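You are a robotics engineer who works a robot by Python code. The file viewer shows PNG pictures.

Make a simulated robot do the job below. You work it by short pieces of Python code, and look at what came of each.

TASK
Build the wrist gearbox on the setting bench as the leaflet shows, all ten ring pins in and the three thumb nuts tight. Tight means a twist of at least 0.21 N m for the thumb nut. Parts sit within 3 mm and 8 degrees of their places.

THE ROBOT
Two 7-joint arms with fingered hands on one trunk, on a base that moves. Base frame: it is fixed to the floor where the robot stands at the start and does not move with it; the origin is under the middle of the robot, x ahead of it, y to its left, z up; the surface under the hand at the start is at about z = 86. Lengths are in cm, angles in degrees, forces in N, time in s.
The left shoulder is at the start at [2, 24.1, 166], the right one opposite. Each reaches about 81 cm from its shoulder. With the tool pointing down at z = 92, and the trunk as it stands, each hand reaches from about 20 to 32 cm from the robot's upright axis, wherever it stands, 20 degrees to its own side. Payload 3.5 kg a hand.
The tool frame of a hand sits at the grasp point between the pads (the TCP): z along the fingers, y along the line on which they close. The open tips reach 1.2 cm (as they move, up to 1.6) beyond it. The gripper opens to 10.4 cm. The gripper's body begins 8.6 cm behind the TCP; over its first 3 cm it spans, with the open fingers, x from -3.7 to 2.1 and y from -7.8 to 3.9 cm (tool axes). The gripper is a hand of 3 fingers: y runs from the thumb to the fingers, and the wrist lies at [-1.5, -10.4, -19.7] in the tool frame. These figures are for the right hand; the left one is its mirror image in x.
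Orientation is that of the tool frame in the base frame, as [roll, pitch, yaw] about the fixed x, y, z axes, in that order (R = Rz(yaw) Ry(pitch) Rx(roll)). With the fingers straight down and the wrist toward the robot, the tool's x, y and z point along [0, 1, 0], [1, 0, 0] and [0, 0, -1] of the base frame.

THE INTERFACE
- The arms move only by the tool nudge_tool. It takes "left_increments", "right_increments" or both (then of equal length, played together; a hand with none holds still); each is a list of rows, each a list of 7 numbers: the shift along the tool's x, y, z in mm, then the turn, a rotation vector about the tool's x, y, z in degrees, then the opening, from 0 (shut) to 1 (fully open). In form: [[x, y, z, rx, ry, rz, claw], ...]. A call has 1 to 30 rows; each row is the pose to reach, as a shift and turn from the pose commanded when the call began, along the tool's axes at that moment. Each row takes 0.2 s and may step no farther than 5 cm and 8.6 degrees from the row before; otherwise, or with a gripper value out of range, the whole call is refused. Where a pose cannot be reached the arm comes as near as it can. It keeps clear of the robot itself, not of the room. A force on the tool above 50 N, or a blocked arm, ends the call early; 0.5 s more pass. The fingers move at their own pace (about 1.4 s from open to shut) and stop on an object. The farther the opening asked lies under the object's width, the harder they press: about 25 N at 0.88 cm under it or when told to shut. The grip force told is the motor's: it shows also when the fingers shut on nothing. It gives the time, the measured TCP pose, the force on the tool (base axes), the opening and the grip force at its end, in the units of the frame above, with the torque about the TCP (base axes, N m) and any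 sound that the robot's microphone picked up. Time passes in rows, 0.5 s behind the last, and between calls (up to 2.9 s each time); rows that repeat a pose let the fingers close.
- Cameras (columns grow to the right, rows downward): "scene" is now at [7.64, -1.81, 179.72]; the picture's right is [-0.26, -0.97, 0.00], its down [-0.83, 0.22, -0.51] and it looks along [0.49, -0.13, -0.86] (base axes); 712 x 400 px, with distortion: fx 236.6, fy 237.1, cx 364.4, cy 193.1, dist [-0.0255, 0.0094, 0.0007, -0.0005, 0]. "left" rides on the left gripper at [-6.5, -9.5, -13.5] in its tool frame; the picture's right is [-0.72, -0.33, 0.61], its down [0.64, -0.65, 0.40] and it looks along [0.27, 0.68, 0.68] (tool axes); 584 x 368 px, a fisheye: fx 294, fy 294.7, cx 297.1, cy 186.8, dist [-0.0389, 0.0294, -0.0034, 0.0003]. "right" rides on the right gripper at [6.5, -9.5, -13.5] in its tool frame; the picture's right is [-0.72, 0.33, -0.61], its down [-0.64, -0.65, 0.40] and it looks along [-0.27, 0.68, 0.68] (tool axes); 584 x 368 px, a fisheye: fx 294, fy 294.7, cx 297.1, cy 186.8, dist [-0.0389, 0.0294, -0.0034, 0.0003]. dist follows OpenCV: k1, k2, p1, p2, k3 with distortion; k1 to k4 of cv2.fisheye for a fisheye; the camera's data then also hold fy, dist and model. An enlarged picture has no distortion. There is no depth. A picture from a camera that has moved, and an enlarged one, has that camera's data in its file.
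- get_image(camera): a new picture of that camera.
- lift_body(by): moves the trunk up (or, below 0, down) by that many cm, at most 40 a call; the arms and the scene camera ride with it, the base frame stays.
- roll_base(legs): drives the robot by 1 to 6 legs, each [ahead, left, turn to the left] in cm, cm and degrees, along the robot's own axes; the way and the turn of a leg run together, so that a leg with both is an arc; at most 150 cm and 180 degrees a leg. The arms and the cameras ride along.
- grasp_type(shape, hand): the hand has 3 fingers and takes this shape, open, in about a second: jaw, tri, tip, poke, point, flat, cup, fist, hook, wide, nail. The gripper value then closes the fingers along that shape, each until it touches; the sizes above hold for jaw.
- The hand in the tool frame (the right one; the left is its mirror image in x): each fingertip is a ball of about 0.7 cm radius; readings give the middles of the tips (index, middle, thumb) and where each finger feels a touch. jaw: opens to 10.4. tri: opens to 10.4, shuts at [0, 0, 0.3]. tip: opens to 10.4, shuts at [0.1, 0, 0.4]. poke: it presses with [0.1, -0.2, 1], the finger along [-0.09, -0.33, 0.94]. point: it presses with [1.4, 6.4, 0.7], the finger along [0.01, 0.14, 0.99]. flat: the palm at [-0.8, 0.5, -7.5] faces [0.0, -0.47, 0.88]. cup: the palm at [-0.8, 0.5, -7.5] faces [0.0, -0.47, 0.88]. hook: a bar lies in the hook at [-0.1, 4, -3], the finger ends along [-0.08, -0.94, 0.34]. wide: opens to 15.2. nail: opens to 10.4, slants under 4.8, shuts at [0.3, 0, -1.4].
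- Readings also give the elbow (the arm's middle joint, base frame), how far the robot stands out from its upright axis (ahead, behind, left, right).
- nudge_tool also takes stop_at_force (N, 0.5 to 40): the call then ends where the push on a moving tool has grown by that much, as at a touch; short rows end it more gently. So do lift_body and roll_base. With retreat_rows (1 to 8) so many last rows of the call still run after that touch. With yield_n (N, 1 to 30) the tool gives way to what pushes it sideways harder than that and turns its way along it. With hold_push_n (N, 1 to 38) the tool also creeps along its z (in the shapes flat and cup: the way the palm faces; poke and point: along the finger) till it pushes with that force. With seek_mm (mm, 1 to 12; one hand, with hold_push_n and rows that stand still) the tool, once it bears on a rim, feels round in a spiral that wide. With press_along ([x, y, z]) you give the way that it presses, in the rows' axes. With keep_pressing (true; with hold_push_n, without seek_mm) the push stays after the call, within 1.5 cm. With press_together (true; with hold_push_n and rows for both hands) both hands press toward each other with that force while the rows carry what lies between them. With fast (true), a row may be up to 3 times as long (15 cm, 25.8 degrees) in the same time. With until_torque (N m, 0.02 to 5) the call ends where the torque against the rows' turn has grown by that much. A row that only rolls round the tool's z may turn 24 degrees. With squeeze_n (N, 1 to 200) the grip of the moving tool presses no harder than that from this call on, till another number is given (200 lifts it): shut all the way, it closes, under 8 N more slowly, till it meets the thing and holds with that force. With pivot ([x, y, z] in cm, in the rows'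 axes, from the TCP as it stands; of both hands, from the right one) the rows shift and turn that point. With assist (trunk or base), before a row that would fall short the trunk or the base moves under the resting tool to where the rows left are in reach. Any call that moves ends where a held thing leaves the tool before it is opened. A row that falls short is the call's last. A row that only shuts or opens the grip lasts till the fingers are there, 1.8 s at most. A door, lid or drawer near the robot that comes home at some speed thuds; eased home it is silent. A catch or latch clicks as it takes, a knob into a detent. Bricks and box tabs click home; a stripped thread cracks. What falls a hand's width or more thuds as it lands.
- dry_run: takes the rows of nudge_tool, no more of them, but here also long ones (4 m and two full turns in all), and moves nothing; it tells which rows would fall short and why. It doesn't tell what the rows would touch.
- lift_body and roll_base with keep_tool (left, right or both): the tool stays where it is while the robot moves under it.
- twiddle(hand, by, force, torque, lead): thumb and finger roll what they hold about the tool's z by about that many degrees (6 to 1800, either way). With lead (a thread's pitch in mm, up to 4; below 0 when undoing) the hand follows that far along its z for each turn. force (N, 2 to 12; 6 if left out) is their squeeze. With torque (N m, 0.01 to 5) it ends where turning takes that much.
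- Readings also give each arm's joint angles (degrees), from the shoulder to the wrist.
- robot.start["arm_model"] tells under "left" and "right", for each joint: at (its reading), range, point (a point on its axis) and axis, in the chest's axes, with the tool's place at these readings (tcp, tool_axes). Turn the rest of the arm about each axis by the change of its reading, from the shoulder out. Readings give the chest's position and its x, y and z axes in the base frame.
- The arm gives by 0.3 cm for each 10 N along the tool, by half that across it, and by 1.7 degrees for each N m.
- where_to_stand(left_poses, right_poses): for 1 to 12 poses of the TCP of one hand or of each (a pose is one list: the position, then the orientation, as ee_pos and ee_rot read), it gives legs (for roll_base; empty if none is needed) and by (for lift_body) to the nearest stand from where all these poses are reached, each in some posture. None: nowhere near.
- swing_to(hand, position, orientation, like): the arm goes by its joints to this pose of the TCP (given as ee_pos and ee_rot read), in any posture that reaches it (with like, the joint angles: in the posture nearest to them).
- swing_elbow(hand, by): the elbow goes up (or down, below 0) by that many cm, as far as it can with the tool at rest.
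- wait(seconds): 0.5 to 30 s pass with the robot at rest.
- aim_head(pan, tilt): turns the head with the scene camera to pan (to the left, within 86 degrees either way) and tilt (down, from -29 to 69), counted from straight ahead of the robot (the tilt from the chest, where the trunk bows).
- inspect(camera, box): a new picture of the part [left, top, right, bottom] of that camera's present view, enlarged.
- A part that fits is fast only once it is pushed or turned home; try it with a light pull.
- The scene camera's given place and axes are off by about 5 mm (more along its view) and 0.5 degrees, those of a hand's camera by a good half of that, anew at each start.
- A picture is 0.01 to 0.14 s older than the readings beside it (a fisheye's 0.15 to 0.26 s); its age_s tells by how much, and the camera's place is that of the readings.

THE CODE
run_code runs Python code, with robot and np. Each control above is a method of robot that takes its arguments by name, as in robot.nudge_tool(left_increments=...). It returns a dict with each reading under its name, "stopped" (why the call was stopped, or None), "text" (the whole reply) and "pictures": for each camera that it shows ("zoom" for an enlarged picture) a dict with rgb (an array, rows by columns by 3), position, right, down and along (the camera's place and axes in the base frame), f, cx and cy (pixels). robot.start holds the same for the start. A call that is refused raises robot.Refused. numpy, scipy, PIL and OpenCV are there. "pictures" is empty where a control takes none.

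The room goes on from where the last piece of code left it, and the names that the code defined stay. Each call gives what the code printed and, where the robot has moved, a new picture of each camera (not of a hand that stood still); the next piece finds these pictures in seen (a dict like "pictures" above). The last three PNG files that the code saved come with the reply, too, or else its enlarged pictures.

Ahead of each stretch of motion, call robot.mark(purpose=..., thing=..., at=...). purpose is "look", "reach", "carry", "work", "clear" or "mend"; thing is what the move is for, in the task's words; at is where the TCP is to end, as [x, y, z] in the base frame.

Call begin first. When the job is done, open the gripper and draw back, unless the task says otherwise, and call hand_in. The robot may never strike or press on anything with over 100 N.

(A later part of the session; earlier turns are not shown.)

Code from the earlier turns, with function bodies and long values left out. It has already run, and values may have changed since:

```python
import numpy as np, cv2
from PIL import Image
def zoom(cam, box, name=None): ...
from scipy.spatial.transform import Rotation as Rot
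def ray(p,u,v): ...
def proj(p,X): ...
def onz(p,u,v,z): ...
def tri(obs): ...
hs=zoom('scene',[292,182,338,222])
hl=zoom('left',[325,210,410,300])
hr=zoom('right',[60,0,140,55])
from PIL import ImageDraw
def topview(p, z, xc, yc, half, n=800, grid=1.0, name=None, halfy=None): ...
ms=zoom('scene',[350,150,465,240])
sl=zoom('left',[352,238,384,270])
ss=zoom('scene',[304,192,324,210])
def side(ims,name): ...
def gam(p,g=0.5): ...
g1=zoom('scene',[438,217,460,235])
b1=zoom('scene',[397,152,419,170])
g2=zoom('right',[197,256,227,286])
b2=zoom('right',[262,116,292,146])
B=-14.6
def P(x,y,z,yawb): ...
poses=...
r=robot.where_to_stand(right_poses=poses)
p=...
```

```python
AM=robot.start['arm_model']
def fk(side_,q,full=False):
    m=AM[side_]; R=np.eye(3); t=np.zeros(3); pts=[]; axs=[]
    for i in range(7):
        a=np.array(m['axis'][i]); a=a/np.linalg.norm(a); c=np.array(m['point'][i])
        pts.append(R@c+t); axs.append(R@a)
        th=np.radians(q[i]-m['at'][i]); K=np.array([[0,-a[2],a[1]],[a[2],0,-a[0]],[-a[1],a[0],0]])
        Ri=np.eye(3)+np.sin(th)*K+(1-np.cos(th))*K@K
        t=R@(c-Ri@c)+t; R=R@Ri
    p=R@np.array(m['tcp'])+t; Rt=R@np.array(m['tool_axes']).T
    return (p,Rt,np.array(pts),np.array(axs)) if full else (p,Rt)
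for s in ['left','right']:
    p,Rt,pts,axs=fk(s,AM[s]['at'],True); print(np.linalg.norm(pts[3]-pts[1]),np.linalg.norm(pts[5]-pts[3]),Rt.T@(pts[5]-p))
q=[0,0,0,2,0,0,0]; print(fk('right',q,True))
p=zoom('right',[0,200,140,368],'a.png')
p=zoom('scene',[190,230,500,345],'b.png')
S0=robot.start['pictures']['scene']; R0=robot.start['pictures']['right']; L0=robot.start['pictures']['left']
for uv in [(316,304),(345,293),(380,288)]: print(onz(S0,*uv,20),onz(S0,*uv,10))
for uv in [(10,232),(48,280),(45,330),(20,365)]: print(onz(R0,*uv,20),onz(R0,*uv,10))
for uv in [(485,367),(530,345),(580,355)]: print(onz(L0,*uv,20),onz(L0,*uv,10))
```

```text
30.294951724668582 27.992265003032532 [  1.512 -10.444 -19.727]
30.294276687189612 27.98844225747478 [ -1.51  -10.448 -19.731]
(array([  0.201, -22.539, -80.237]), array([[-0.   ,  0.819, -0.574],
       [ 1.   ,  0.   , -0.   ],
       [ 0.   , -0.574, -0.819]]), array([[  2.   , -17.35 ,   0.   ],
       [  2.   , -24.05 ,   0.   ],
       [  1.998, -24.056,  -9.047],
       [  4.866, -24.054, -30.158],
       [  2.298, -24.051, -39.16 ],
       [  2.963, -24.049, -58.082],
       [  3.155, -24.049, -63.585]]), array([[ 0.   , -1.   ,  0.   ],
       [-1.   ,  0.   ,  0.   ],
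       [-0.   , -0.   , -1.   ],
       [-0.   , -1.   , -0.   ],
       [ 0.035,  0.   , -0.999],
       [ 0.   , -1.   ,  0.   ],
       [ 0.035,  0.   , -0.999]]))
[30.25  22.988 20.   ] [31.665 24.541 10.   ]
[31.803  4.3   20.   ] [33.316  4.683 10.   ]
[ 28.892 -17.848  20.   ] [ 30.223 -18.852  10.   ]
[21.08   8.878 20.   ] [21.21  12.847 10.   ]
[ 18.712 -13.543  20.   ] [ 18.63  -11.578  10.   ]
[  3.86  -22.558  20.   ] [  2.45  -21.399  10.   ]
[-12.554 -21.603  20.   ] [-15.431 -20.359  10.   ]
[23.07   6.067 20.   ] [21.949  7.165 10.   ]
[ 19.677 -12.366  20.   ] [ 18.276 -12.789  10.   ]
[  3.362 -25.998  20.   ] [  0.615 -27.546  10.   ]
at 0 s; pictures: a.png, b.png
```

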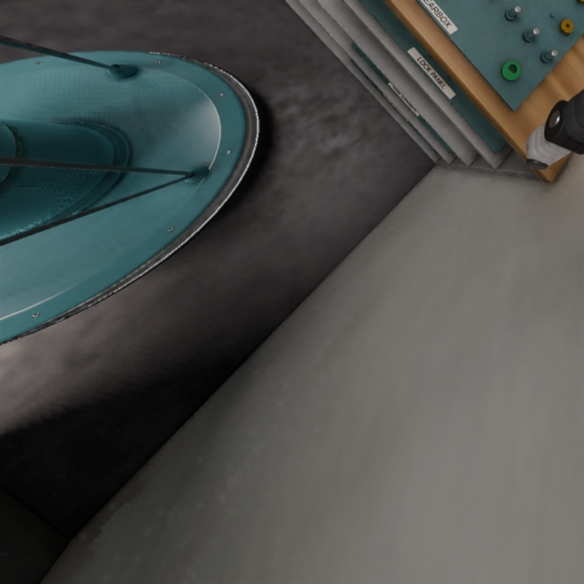

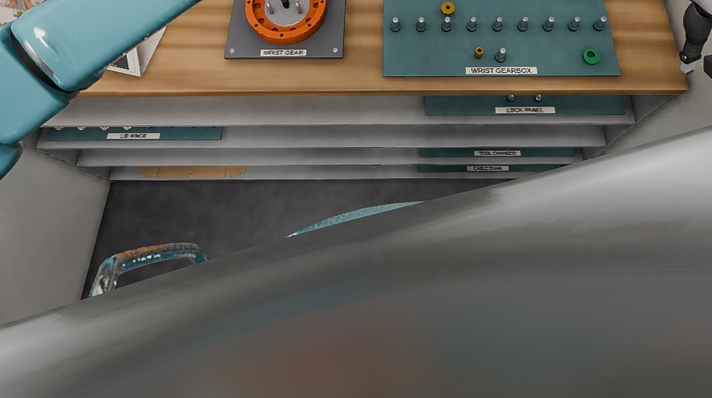

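```python
cb,sb=np.cos(np.radians(B)),np.sin(np.radians(B))
def W(u,v,z): return np.array([u*cb-v*sb,u*sb+v*cb,z])
def UV(p): return np.array([p[0]*cb+p[1]*sb,-p[0]*sb+p[1]*cb,p[2]])
def Rz(a): a=np.radians(a); return np.array([[np.cos(a),-np.sin(a),0],[np.sin(a),np.cos(a),0],[0,0,1]])
RD=np.array([[0,1,0],[1,0,0],[0,0,-1.]])
def Rdown(yawb): return Rz(B+yawb)@RD
def ik(side_,p,R,q0,it=60):
    q=np.array(q0,float); rg=np.array(AM[side_]['range'])
    for i in range(it):
        pp,Rt,pts,axs=fk(side_,q,True)
        e=np.r_[(p-pp)/30,Rot.from_matrix(R@Rt.T).as_rotvec()]
        if np.linalg.norm(e)<1e-4: break
        J=np.r_[np.cross(axs,pp-pts).T/30,axs.T]
        dq=J.T@np.linalg.solve(J@J.T+1e-3*np.eye(6),e)
        dq*=min(1,0.4/np.abs(dq).max())
        q=np.clip(q+np.degrees(dq),rg[:,0],rg[:,1])
    return q,np.linalg.norm(e)
tg={'green':(36.8,-46.3,87,-48),'H30':(61.2,6.7,89.3,30),'H90':(61.2,6.7,90,90),'H90up':(61.2,6.7,97,90),'blue':(73.8,-42,87,-65),'blueup':(73.8,-42,93,-65),'bear':(79.8,-25.2,87,0),'disc1':(68.5,-21.7,88,0),'red':(68.5,-51.2,87,-20),'pin9':(41.8,-50.5,88,0),'pin1':(52,-12.7,88,0),'pin10':(40.8,-30,88,0),'sleeve':(42,-26,88,0),'sleeveup':(42,-26,95,0),'H0':(61.2,6.7,94,0),'H-30':(61.2,6.7,94,-30)}
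def evalstand(u0,v0,h,by,verbose=False):
    c=W(u0,v0,166+by); Rc=Rz(h); out={}
    for k,(x,y,z,yw) in tg.items():
        p=Rc.T@(np.array([x,y,z])-c); R=Rc.T@Rdown(yw)
        w=p+R@np.array([-1.51,-10.45,-19.73]); d=np.linalg.norm(w-np.array([2,-24.05,0]))
        out[k]=round(d,1)
        if verbose:
            q,e=ik('right',p,R,[20,40,0,90,30,-40,0]); el=UV(Rc@fk('right',q,True)[2][3]+c)
            print(k,round(d,1),np.round(q),round(e,3),np.round(el))
    return out
for st in [(12,14,0,-45),(12,14,15,-40),(12,16,15,-38),(12,12,20,-36),(12,10,30,-33)]:
    print(st,evalstand(*st))
evalstand(12,15,15,-38,True)
print(np.linalg.norm(fk('right',[0,0,0,144,0,0,0],True)[2][5]-[2,-24.05,0]))
# leaflet corners
la=zoom('scene',[130,140,270,245]); lb=zoom('left',[140,255,300,355])
print(UV(onz(la,548,355,86)),UV(onz(lb,542,386,86)),UV(onz(la,217,281,86)),UV(onz(lb,226,361,86)))
print(UV(tri([(la,510,106),(lb,246,114)])[0]),UV(onz(la,122,34,112)))
print(UV(onz(S0,490,240,86)),UV(onz(S0,467,154,86)),UV(onz(S0,300,241,86)),UV(onz(S0,400,152,86)))
```

```text
(12, 14, 0, -45) {'green': np.float64(31.2), 'H30': np.float64(39.8), 'H90': np.float64(45.4), 'H90up': np.float64(44.2), 'blue': np.float64(58.2), 'blueup': np.float64(57.0), 'bear': np.float64(55.1), 'disc1': np.float64(43.5), 'red': np.float64(55.2), 'pin9': np.float64(40.7), 'pin1': np.float64(27.8), 'pin10': np.float64(24.2), 'sleeve': np.float64(22.6), 'sleeveup': np.float64(19.3), 'H0': np.float64(40.5), 'H-30': np.float64(44.9)}
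(12, 14, 15, -40) {'green': np.float64(32.8), 'H30': np.float64(36.1), 'H90': np.float64(41.0), 'H90up': np.float64(38.8), 'blue': np.float64(54.6), 'blueup': np.float64(52.8), 'bear': np.float64(51.3), 'disc1': np.float64(40.1), 'red': np.float64(53.2), 'pin9': np.float64(42.2), 'pin1': np.float64(25.8), 'pin10': np.float64(25.7), 'sleeve': np.float64(23.7), 'sleeveup': np.float64(18.8), 'H0': np.float64(36.1), 'H-30': np.float64(40.6)}
(12, 16, 15, -38) {'green': np.float64(35.4), 'H30': np.float64(35.9), 'H90': np.float64(41.1), 'H90up': np.float64(38.5), 'blue': np.float64(55.7), 'blueup': np.float64(53.7), 'bear': np.float64(52.1), 'disc1': np.float64(41.1), 'red': np.float64(54.9), 'pin9': np.float64(44.7), 'pin1': np.float64(26.9), 'pin10': np.float64(28.3), 'sleeve': np.float64(26.1), 'sleeveup': np.float64(21.2), 'H0': np.float64(35.4), 'H-30': np.float64(39.7)}
(12, 12, 20, -36) {'green': np.float64(34.2), 'H30': np.float64(37.5), 'H90': np.float64(41.8), 'H90up': np.float64(38.9), 'blue': np.float64(54.6), 'blueup': np.float64(52.3), 'bear': np.float64(51.4), 'disc1': np.float64(40.7), 'red': np.float64(53.1), 'pin9': np.float64(42.8), 'pin1': np.float64(27.9), 'pin10': np.float64(27.7), 'sleeve': np.float64(26.0), 'sleeveup': np.float64(20.3), 'H0': np.float64(37.3), 'H-30': np.float64(41.7)}
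(12, 10, 30, -33) {'green': np.float64(36.1), 'H30': np.float64(37.1), 'H90': np.float64(40.8), 'H90up': np.float64(37.2), 'blue': np.float64(53.4), 'blueup': np.float64(50.7), 'bear': np.float64(50.2), 'disc1': np.float64(40.0), 'red': np.float64(52.6), 'pin9': np.float64(44.2), 'pin1': np.float64(28.8), 'pin10': np.float64(29.8), 'sleeve': np.float64(28.1), 'sleeveup': np.float64(22.0), 'H0': np.float64(36.5), 'H-30': np.float64(40.9)}
green 34.7 [-43.   9.  60. 118.  19. -67.  38.] 0.0 [ 13. -20. 105.]
H30 36.5 [  8.  11. -21. 114.  -0. -83.  23.] 0.0 [34. -6. 99.]
H90 41.5 [ 28.  38. -38. 101.  62. -65. -26.] 0.0 [ 46. -13. 107.]
H90up 38.9 [ 34.  40. -36. 108.  66. -74. -19.] 0.0 [ 48. -13. 109.]
blue 55.5 [ 39.  25.  33.  47. -35. -71.  59.] 0.0 [ 49.  -8. 109.]
blueup 53.5 [ 39.  26.  31.  58. -31. -81.  53.] 0.0 [ 49.  -8. 109.]
bear 52.1 [ 27.  30.   5.  65.  15. -61.  15.] 0.0 [ 46. -11. 106.]
disc1 41.0 [  2.  28.  11. 102.  12. -74.  25.] 0.0 [ 36. -16. 102.]
red 54.4 [  8.  50.  21.  54.  34. -51.  12.] 0.0 [ 42. -23. 110.]
pin9 43.9 [-62.  34.  57.  94.  77. -41. -20.] 0.0 [ 17. -31. 115.]
pin1 27.1 [-25.  13.   6. 136.  -6. -81.  33.] 0.0 [ 21. -16. 100.]
pin10 27.7 [-60.  13.  41. 135.  31. -50.  16.] 0.0 [  9. -24. 112.]
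sleeve 25.7 [-56.  12.  35. 139.  22. -56.  22.] 0.0 [ 10. -23. 110.]
sleeveup 20.6 [-55.  12.  46. 144.  32. -69.  21.] 0.185 [ 10. -24. 110.]
H0 36.1 [  12.   -3.  -20.  115.  -27. -100.   39.] 0.0 [32.  2. 99.]
H-30 40.5 [  15.  -19.  -15.  103.  -52. -104.   55.] 0.0 [ 29.   9. 101.]
23.487956440922282
[43.937 47.854 86.   ] [44.761 47.609 86.   ] [53.438 88.792 86.   ] [53.977 88.733 86.   ]
[ 56.56   41.776 116.005] [ 68.363  85.52  112.   ]
[ 40.401 -52.267  86.   ] [ 86.281 -53.26   86.   ] [40.769 26.412 86.   ] [ 87.789 -18.856  86.   ]
at 0 s; pictures: 045_zoom.png, 046_zoom.png
```

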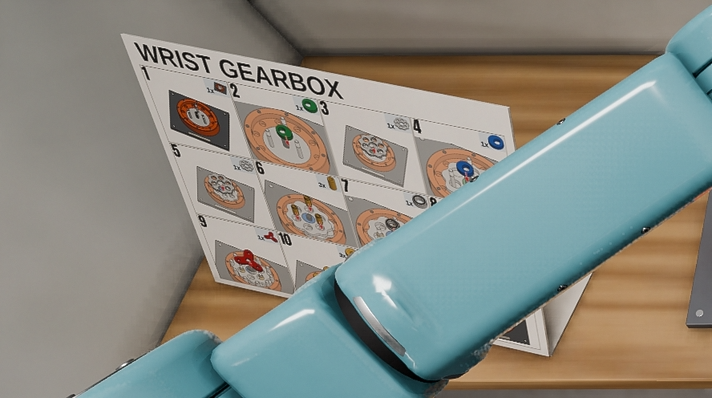

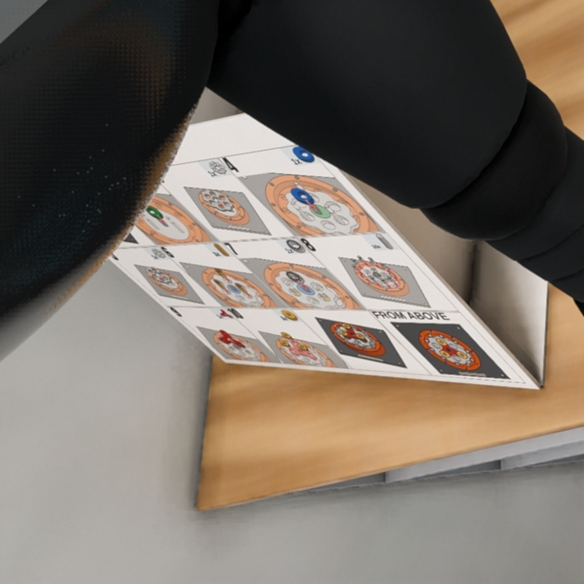

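```python
p=zoom('scene',[462,175,532,245],'a.png')
a=zoom('right',[285,145,355,215]); b=zoom('right',[215,298,285,368])
side([Image.fromarray(gam(a,.7)['rgb']),Image.fromarray(gam(b,.7)['rgb'])],'b.png')
d1=zoom('left',[420,115,482,177]); d2=zoom('left',[470,85,532,147])
print(tri([(d1,292,290),(ms,0,0)]) if 0 else '')
side([topview(d1,87.5,69.5,-21.6,6.5,n=650),topview(d2,87.5,66,-34.8,6.5,n=650)],'c.png')
```

```text
at 0 s; pictures: a.png, b.png, c.png
```

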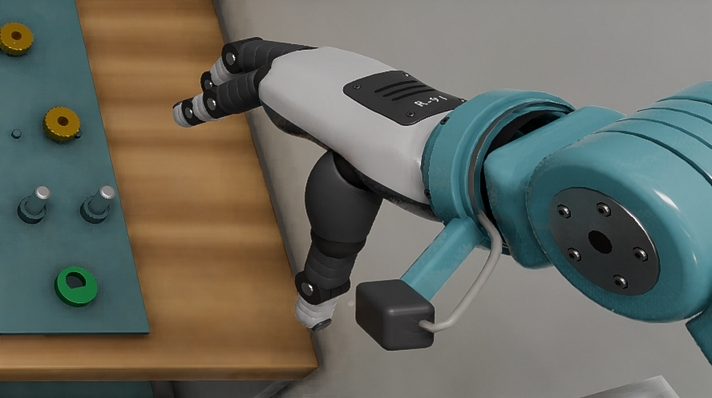

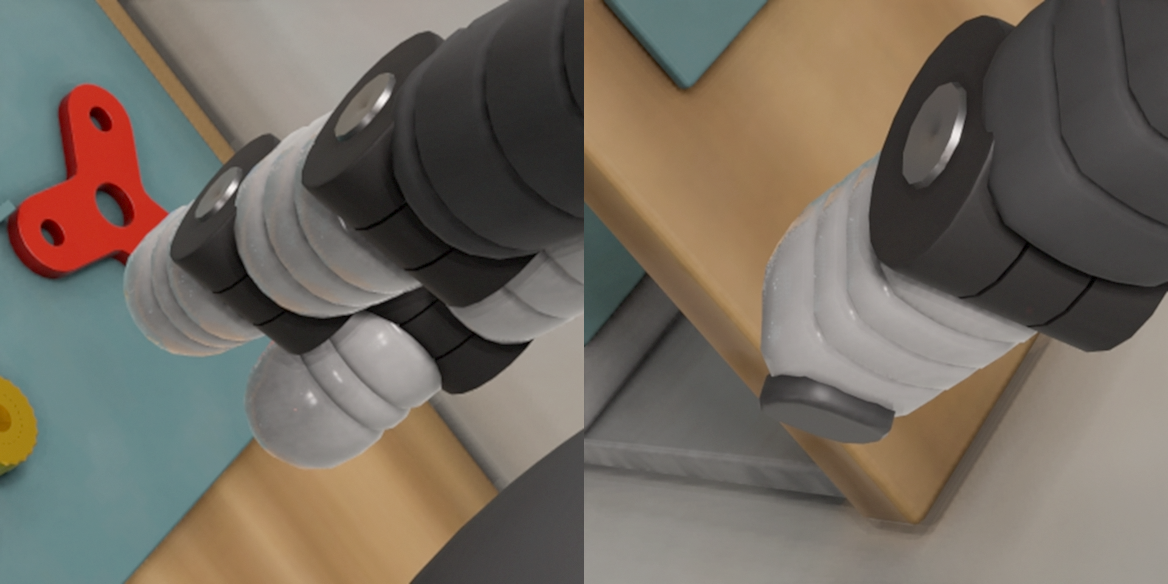

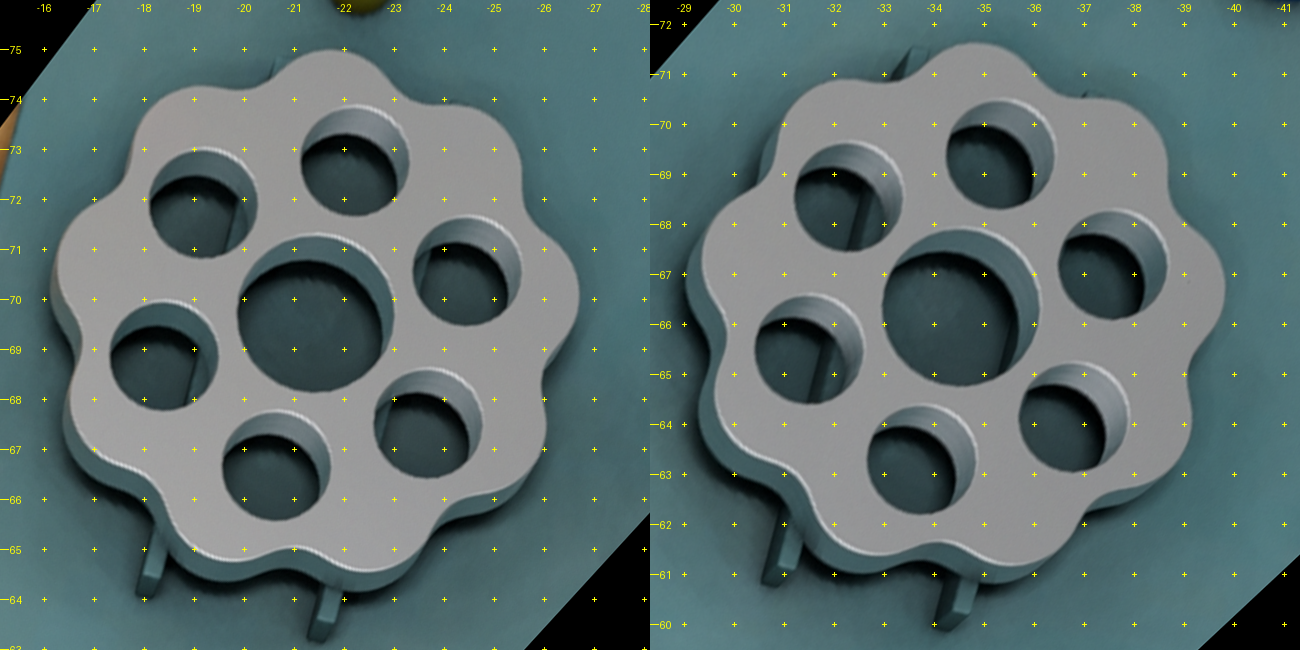

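```python
ST={'r':robot.start}
def upd(r,show=True,side_='right'):
    ST['r']=r
    if show:
        s=side_
        print('t',r.get('time'),'stop',r['stopped'],'| uvz',UV(np.array(r[s+'_ee_pos'])),'rot',r[s+'_ee_rot'],'yawb %.2f'%(((r[s+'_ee_rot'][2]-90-B)+180)%360-180),'F',r[s+'_ft_force'],'T',r[s+'_torque'],'w',r[s+'_width'],'gf',r[s+'_finger_force'],'tips',r[s+'_fingertips'],'q',r[s+'_joint angles'],'elb',np.round(UV(np.array(r[s+'_elbow']))))
        for l in r['text'].split('\n'):
            k=l.split(':')[0]
            if k not in robot.start and not k.startswith('at ') and l.strip(): print('  >>',l)
    return r
def pose(s='right',r=None):
    r=r or ST['r']; return np.array(r[s+'_ee_pos'],float),Rot.from_euler('xyz',r[s+'_ee_rot'],degrees=True).as_matrix()
def torows(p0,R0_,seq):
    return [[*map(float,10*R0_.T@(p-p0)),*map(float,np.degrees(Rot.from_matrix(R0_.T@R).as_rotvec())),float(np.clip(g,0,1))] for p,R,g in seq]
robot.mark(purpose='reach',thing='green cam',at=[36.8,-46.3,95])
r=upd(robot.roll_base(legs=[[16.8,6.8,20]]))
print(r['text'])
```

```text
t 2.1 stop None | uvz [ 60.123  -4.727 118.38 ] rot [179.9, -0.1, 110.4] yawb 35.00 F [-0.1, 0.4, 0.2] T [0.04, 0.0, -0.03] w 10.35 gf 0.0 tips [[0.63, 5.8, 0.28], [-1.02, 5.86, 0.32], [0.02, -5.96, 0.31]] q [-34.2, 43.3, 9.1, 110.2, 34.8, -40.3, 11.5] elb [ 31. -29. 146.]
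time: 2.1
left_ee_pos: [58.41, 24.74, 127.77]
left_ee_rot: [180.0, 0.0, 110.4]
left_ft_force: [0.1, 0.2, 0.1]
left_torque: [0.01, 0.02, 0.02]
left_width: 10.34
left_finger_force: 0.0
left_shape: jaw
left_fingertips: [[-0.58, 5.77, 0.31], [1.14, 5.92, 0.42], [-0.04, -5.84, 0.16]]
left_joint angles: [43.6, 8.3, -67.7, 90.0, 9.4, -84.9, 66.8]
left_elbow: [28.11, 41.95, 144.99]
right_ee_pos: [56.99, -19.73, 118.38]
right_ee_rot: [179.9, -0.1, 110.4]
right_ft_force: [-0.1, 0.4, 0.2]
right_torque: [0.04, 0.0, -0.03]
right_width: 10.35
right_finger_force: 0.0
right_shape: jaw
right_fingertips: [[0.63, 5.8, 0.28], [-1.02, 5.86, 0.32], [0.02, -5.96, 0.31]]
right_joint angles: [-34.2, 43.3, 9.1, 110.2, 34.8, -40.3, 11.5]
right_elbow: [23.15, -35.55, 146.35]
trunk travel left (down, up): [-75.4, 0.0]
robot x, y, heading: [14.92, 9.55, 20.4]
stands out: [53.7, 24.0, 32.2, 52.0]
chest position: [14.8, 9.29, 166.03]
chest axes: [[0.9371, 0.349, 0.0021], [-0.349, 0.9371, 0.0005], [-0.0018, -0.0012, 1.0]]
head pan, tilt: [-15.1, 59.3]
at 2 s; pictures: scene, right, left
```

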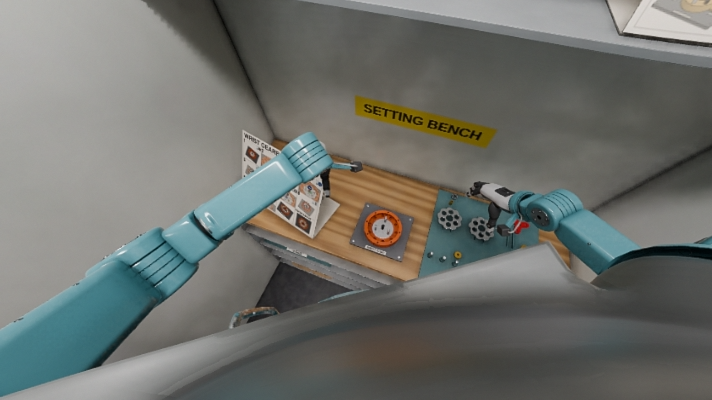

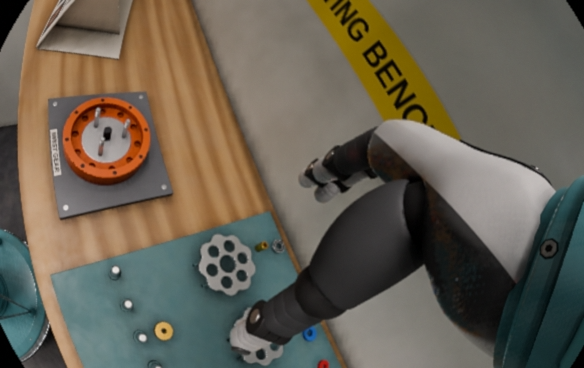

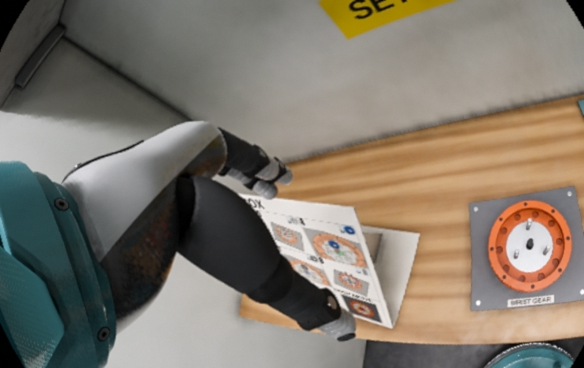

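```python
SN=[]
def snap(cam,X,half,name=None,tag=''):
    full=robot.get_image(camera=cam)['pictures'][cam]
    X=np.array(X,float); uv=proj(full,X)[0]; d=np.linalg.norm(X-full['position']); h=max(half/d*full['f'],8)
    Hh,Ww=full['rgb'].shape[:2]
    box=[max(0,uv[0]-h),max(0,uv[1]-h),min(Ww,uv[0]+h),min(Hh,uv[1]+h)]
    p=dict(zoom(cam,np.round(box),name)); p['cam']=cam; p['tag']=tag
    if cam!='scene': p['tcp']=pose(cam)
    p['t']=ST['r'].get('time'); SN.append(p); return p
for p,c in [(hs,'scene'),(hl,'left'),(hr,'right')]:
    p['cam']=c; p['t']=0
    if c!='scene': p['tcp']=pose(c,robot.start)
Hc=np.array([61.2,6.7,90.0])
h2r=snap('right',Hc,12); h2l=snap('left',Hc,12); h2s=snap('scene',Hc,12)
side([Image.fromarray(x['rgb']) for x in (h2r,h2l)],'a.png')
side([topview(h2l,88.6,61.2,6.7,8.5,n=750),topview(h2r,88.6,61.2,6.7,8.5,n=750)],'b.png')
p=zoom('left',[290,205,395,330],'c.png')
```

```text
at 2 s; pictures: a.png, b.png, c.png
```

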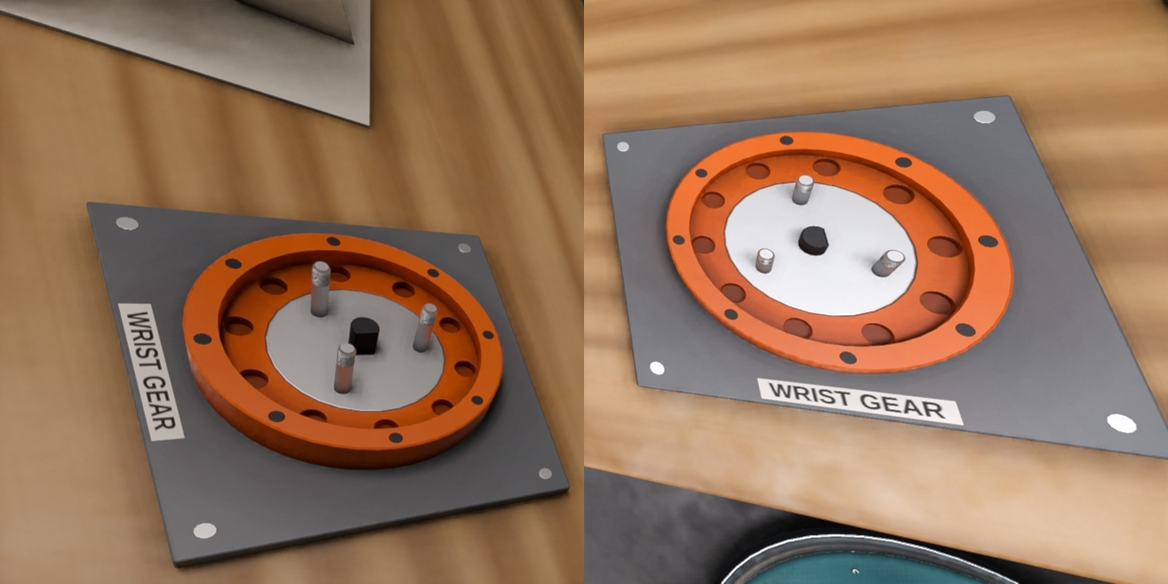

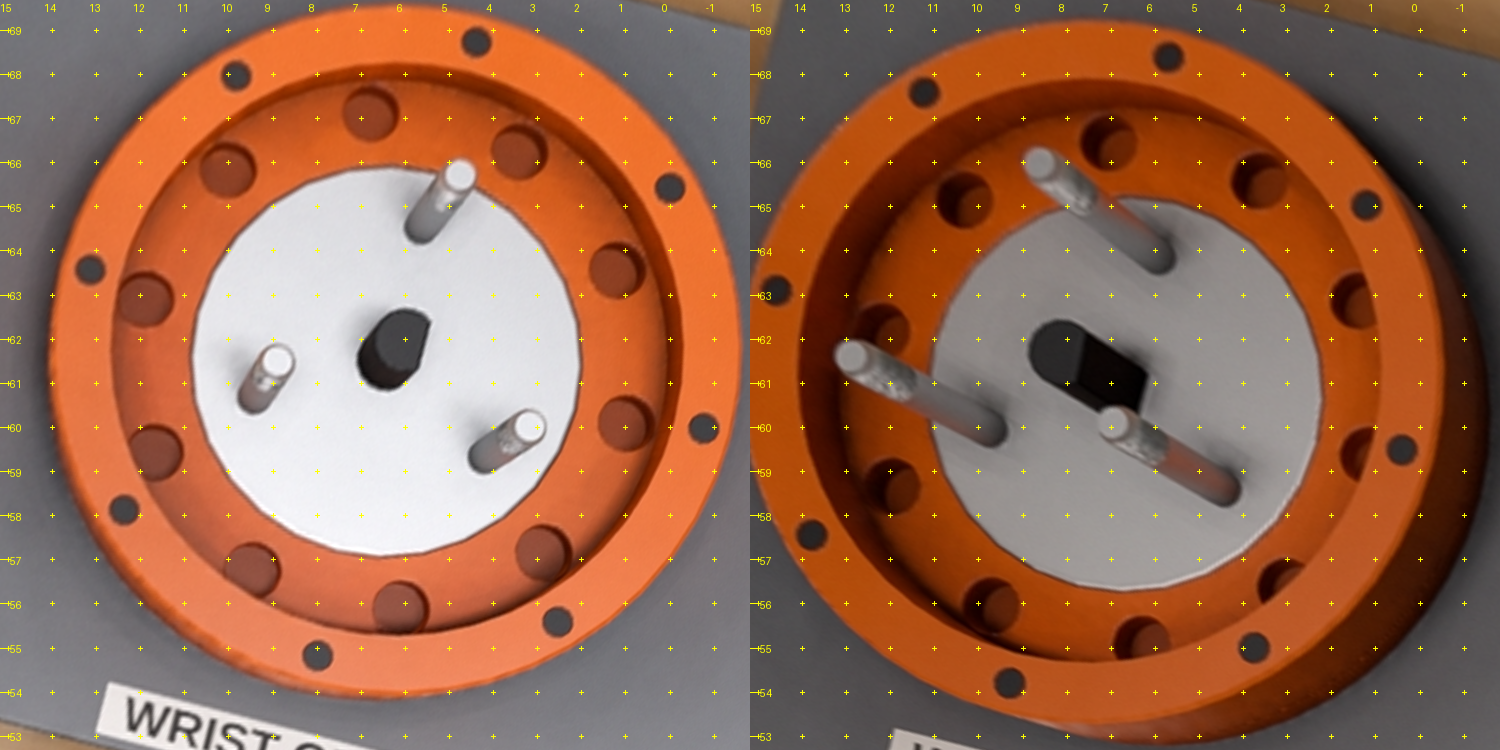

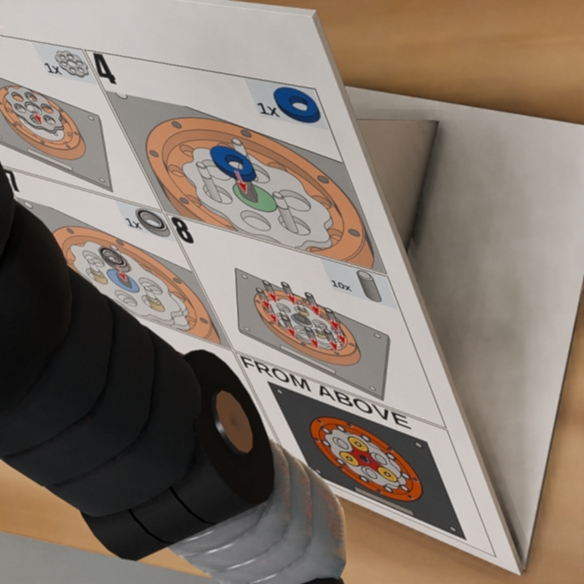

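```python
p=zoom('left',[338,283,384,326],'a.png')
q=zoom('left',[308,222,362,262],'b.png')
q2=zoom('scene',[285,200,322,235],'c.png')
lf=p
```

```text
at 2 s; pictures: a.png, b.png, c.png
```

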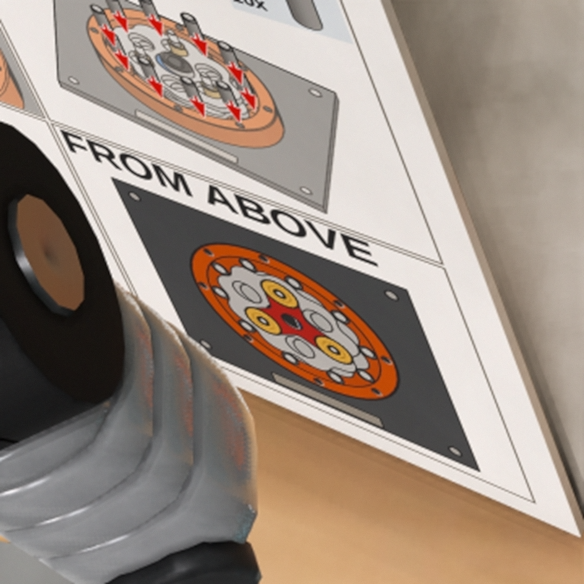

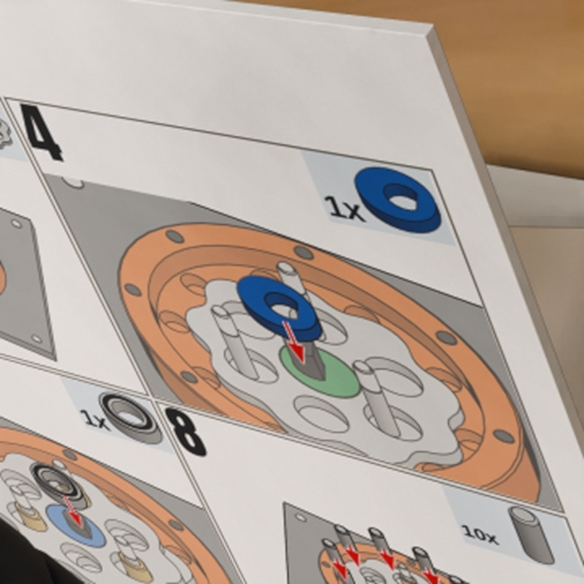

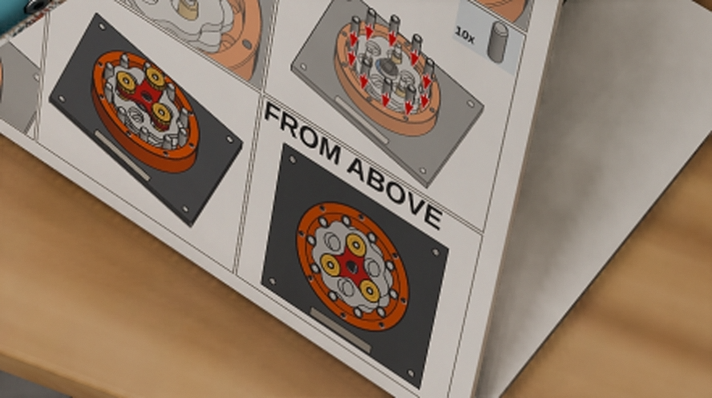

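```python
from scipy.spatial.transform import Slerp
def blend(pts,rad):
    # polyline with rounded corners, dense
    pts=[np.array(p,float) for p in pts]; out=[pts[0]]
    for i in range(1,len(pts)-1):
        a,b,c=pts[i-1:i+2]; la_,lc=np.linalg.norm(b-a),np.linalg.norm(c-b)
        r_=rad[i-1] if np.ndim(rad) else rad
        ra=min(r_,la_*(0.5 if i>1 else 0.7)); rc=min(r_,lc*(0.5 if i<len(pts)-2 else 0.7))
        s=b+(a-b)/max(la_,1e-9)*ra; e=b+(c-b)/max(lc,1e-9)*rc
        for t in np.linspace(0,1,25): out.append((1-t)**2*s+2*t*(1-t)*b+t*t*e)
    out.append(pts[-1]); out=np.array(out)
    L=np.r_[0,np.cumsum(np.linalg.norm(np.diff(out,axis=0),axis=1))]
    return out,L
def ease(n,a=0.3,b=0.35):
    t=np.linspace(0,1,801); v=np.minimum(1,np.minimum(t/a,(1-t)/b)); v=v*v*(3-2*v)*0.7+v*0.3
    s=np.cumsum(v); s/=s[-1]; return np.interp(np.arange(1,n+1)/n,t,s)
def sstep(x,a,b): t=np.clip((x-a)/max(b-a,1e-9),0,1); return t*t*(3-2*t)*0.5+t*0.5
def plan(s,wps,R1,g0,g1,rad=4,vmax=4.0,wmax=7.5,n=None,rw=(0,1),gw=(0,0.8),nmin=3):
    p0,R0_=pose(s); out,L=blend([p0]+list(wps),rad); rv=Rot.from_matrix(R1@R0_.T).as_rotvec()
    def mk(n):
        seq=[]
        for f in ease(n):
            p=np.array([np.interp(f*L[-1],L,out[:,k]) for k in range(3)])
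            seq.append((p,Rot.from_rotvec(rv*sstep(f,*rw)).as_matrix()@R0_,g0+(g1-g0)*sstep(f,*gw)))
        return seq
    if n: return mk(n)
    for n in range(nmin,61):
        seq=mk(n); pp,RR=p0,R0_; ok=True
        for p,R,g in seq:
            if np.linalg.norm(p-pp)>vmax or np.degrees(Rot.from_matrix(R@RR.T).magnitude())>wmax: ok=False;break
            pp,RR=p,R
        if ok: break
    return seq
def rows_(s,seq): return torows(*pose(s),seq)
G={'right':1.0,'left':1.0}
sr_=plan('right',[W(47.4,-35.5,131)],Rdown(11.5),1,0.48)
sl_=plan('left',[W(39.5,38.5,131)],Rdown(0),1,1,n=len(sr_))
print(len(sr_))
print(robot.dry_run(right_increments=rows_('right',sr_),left_increments=rows_('left',sl_))['text'])
print(UV(np.array([36.9,-46.35,87])))
```

```text
14
every row is in reach
left fingertips at the last pose, as now bent (base frame): [[53.5, 25.4, 130.6], [54.0, 27.0, 130.5], [42.3, 28.9, 130.7]]
right fingertips at the last pose, as now bent (base frame): [[42.7, -45.9, 130.7], [42.7, -47.6, 130.6], [31.0, -45.9, 130.9]]
[ 47.392 -35.552  87.   ]
at 2 s; pictures: scene
```

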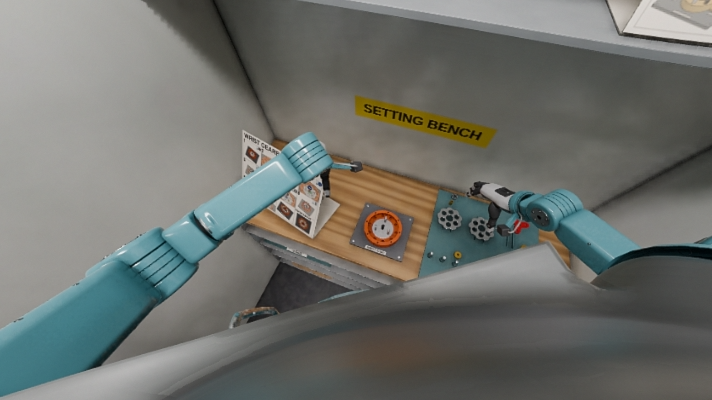

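```python
robot.mark(purpose='reach',thing='green cam',at=list(W(47.4,-35.5,95)))
upd(robot.grasp_type(shape='tip',hand='right'))
sr_=plan('right',[W(47.4,-35.5,131)],Rdown(11.5),1,0.45)
sl_=plan('left',[W(39.5,38.5,131)],Rdown(0),1,1,n=len(sr_))
r=upd(robot.nudge_tool(right_increments=rows_('right',sr_),left_increments=rows_('left',sl_))); upd(r,side_='left')
G['right']=0.45
if r['stopped'] is None:
    r=upd(robot.lift_body(by=-36)); upd(r,side_='left'); print(r['chest position'],r['chest axes'],r['stands out'])
```

```text
t 3.0 stop None | uvz [ 60.158  -4.584 118.29 ] rot [180.0, -0.1, 110.4] yawb 35.00 F [0.5, 1.7, -0.2] T [0.03, 0.0, 0.01] w 9.79 gf 0.0 tips [[0.01, 5.81, 0.17], [-0.88, -0.41, -4.46], [0.02, -5.96, 0.31]] q [-34.2, 43.3, 9.1, 110.2, 34.8, -40.3, 11.5] elb [ 31. -29. 146.]
t 6.6 stop None | uvz [ 47.328 -35.465 131.   ] rot [-179.9, 0.0, 87.2] yawb 11.80 F [0.2, 0.4, 0.1] T [-0.01, 0.0, 0.05] w 4.67 gf 0.1 tips [[-0.03, 2.96, 0.4], [-0.88, -0.39, -4.73], [0.09, -3.1, 0.3]] q [-51.6, 9.6, 80.4, 109.8, 76.1, -71.0, -39.3] elb [ 13. -25. 147.]
  >> left joints allow a turn about the tool's z of: [210.0, -60.0]
  >> right joints allow a turn about the tool's z of: [290.0, -160.0]
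t 6.6 stop None | uvz [ 39.452  38.57  130.95 ] rot [179.9, -0.2, 75.4] yawb 0.00 F [1.0, 0.6, 0.2] T [0.0, -0.02, 0.03] w 10.34 gf 0.0 tips [[-0.58, 5.77, 0.31], [1.14, 5.92, 0.42], [-0.04, -5.84, 0.16]] q [42.4, 34.1, -69.4, 121.3, 27.7, -73.1, 42.4] elb [  7.  56. 147.]
  >> left joints allow a turn about the tool's z of: [210.0, -60.0]
  >> right joints allow a turn about the tool's z of: [290.0, -160.0]
t 11.4 stop None | uvz [ 47.343 -35.565  95.25 ] rot [-179.9, 0.0, 87.2] yawb 11.80 F [-0.4, -0.5, 0.2] T [0.01, -0.02, -0.01] w 4.67 gf 0.0 tips [[-0.03, 2.96, 0.4], [-0.88, -0.39, -4.73], [0.09, -3.1, 0.3]] q [-56.7, 9.4, 77.8, 108.1, 83.9, -63.9, -41.8] elb [ 13. -25. 115.]
t 11.4 stop None | uvz [39.379 38.53  95.01 ] rot [179.9, -0.2, 75.5] yawb 0.10 F [-0.1, -0.1, 0.2] T [-0.02, 0.01, 0.03] w 10.34 gf 0.0 tips [[-0.58, 5.77, 0.31], [1.14, 5.92, 0.42], [-0.04, -5.84, 0.16]] q [29.9, 28.5, -54.3, 126.1, 21.5, -81.6, 31.0] elb [  6.  53. 106.]
[17.08, 10.4, 130.11] [[0.9352, 0.3483, -0.0642], [-0.3491, 0.9371, 0.0], [0.0602, 0.0224, 0.9979]] [44.4, 28.5, 43.5, 63.7]
at 11 s; pictures: scene, right, left
```

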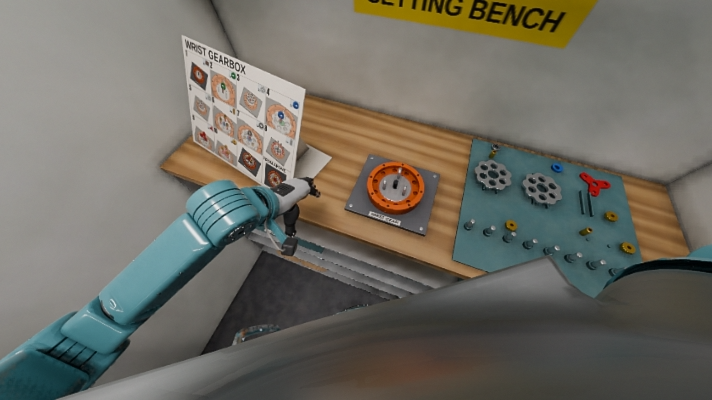

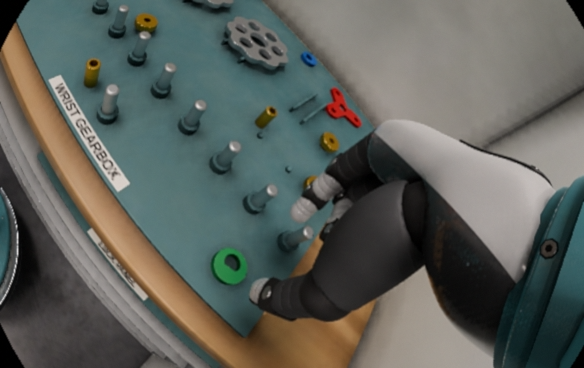

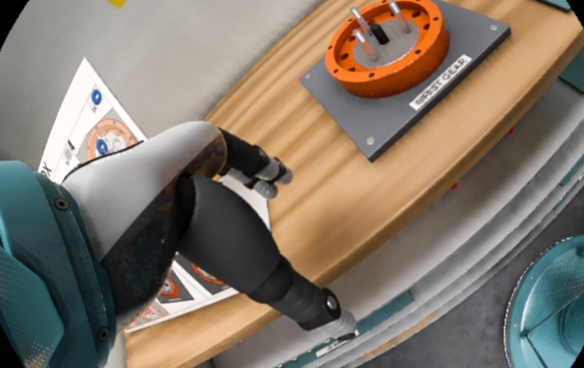

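```python
def tool2w(x,s='right'):
    p,R=pose(s); return p+R@np.array(x,float)
def draw(p,pts=(),lines=(),scale=1,g=None):
    I=Image.fromarray(p['rgb'] if g is None else gam(p,g)['rgb'])
    if scale!=1: I=I.resize((int(I.size[0]*scale),int(I.size[1]*scale)),Image.BICUBIC)
    d=ImageDraw.Draw(I)
    for X in pts:
        u,v=(proj(p,X)[0]+.5)*scale-.5; d.line([(u-4,v),(u+4,v)],fill=(255,0,255)); d.line([(u,v-4),(u,v+4)],fill=(255,0,255))
    for Ls in lines:
        uv=(proj(p,Ls)+.5)*scale-.5
        for u,v in uv: d.point((u,v),fill=(255,255,0))
    return I
def circ(c,r,n=90,a0=0,a1=360):
    t=np.radians(np.linspace(a0,a1,n)); return np.array(c)+np.stack([r*np.cos(t),r*np.sin(t),0*t],1)
def ball(p,c,r=0.7,n=60):
    d=np.array(c)-p['position']; d/=np.linalg.norm(d); a=np.cross(d,[0,0,1]); a/=np.linalg.norm(a); b=np.cross(d,a)
    t=np.linspace(0,2*np.pi,n); return np.array(c)+r*(np.outer(np.cos(t),a)+np.outer(np.sin(t),b))
tips=[tool2w(t) for t in ST['r']['right_fingertips']]
f1=snap('right',tool2w([0,0.5,-0.5]),5)
f2=snap('right',tips[0],2); f3=snap('right',tips[2],2)
draw(f1,tips,[ball(f1,t) for t in tips],scale=1.6,g=.6).save('a.png')
side([draw(f2,tips,[ball(f2,t) for t in tips],g=.7),draw(f3,tips,[ball(f3,t) for t in tips],g=.7)],'b.png')
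g3=snap('right',[36.9,-46.35,87],3)
side([Image.fromarray(g3['rgb']),topview(g3,87,36.9,-46.3,2.5,n=584)],'c.png')
h3l=snap('left',Hc,11); h3s=snap('scene',Hc,12)
m3r=snap('right',W(55,-25,87),14)
print({k:v for k,v in f2.items() if k!='rgb'})
```

```text
{'position': array([ 27.71, -39.37, 108.6 ]), 'right': array([ 0.291, -0.734,  0.614]), 'down': array([-0.683, -0.609, -0.403]), 'along': array([ 0.67 , -0.302, -0.678]), 'f': 2178.6, 'cx': 254.8, 'cy': 109.3, 'age_s': 0.255, 'cam': 'right', 'tag': '', 'tcp': (array([ 36.85, -46.35,  95.25]), array([[ 0.049,  0.999, -0.002],
       [ 0.999, -0.049,  0.   ],
       [ 0.   , -0.002, -1.   ]])), 't': 11.4}
at 11 s; pictures: a.png, b.png, c.png
```

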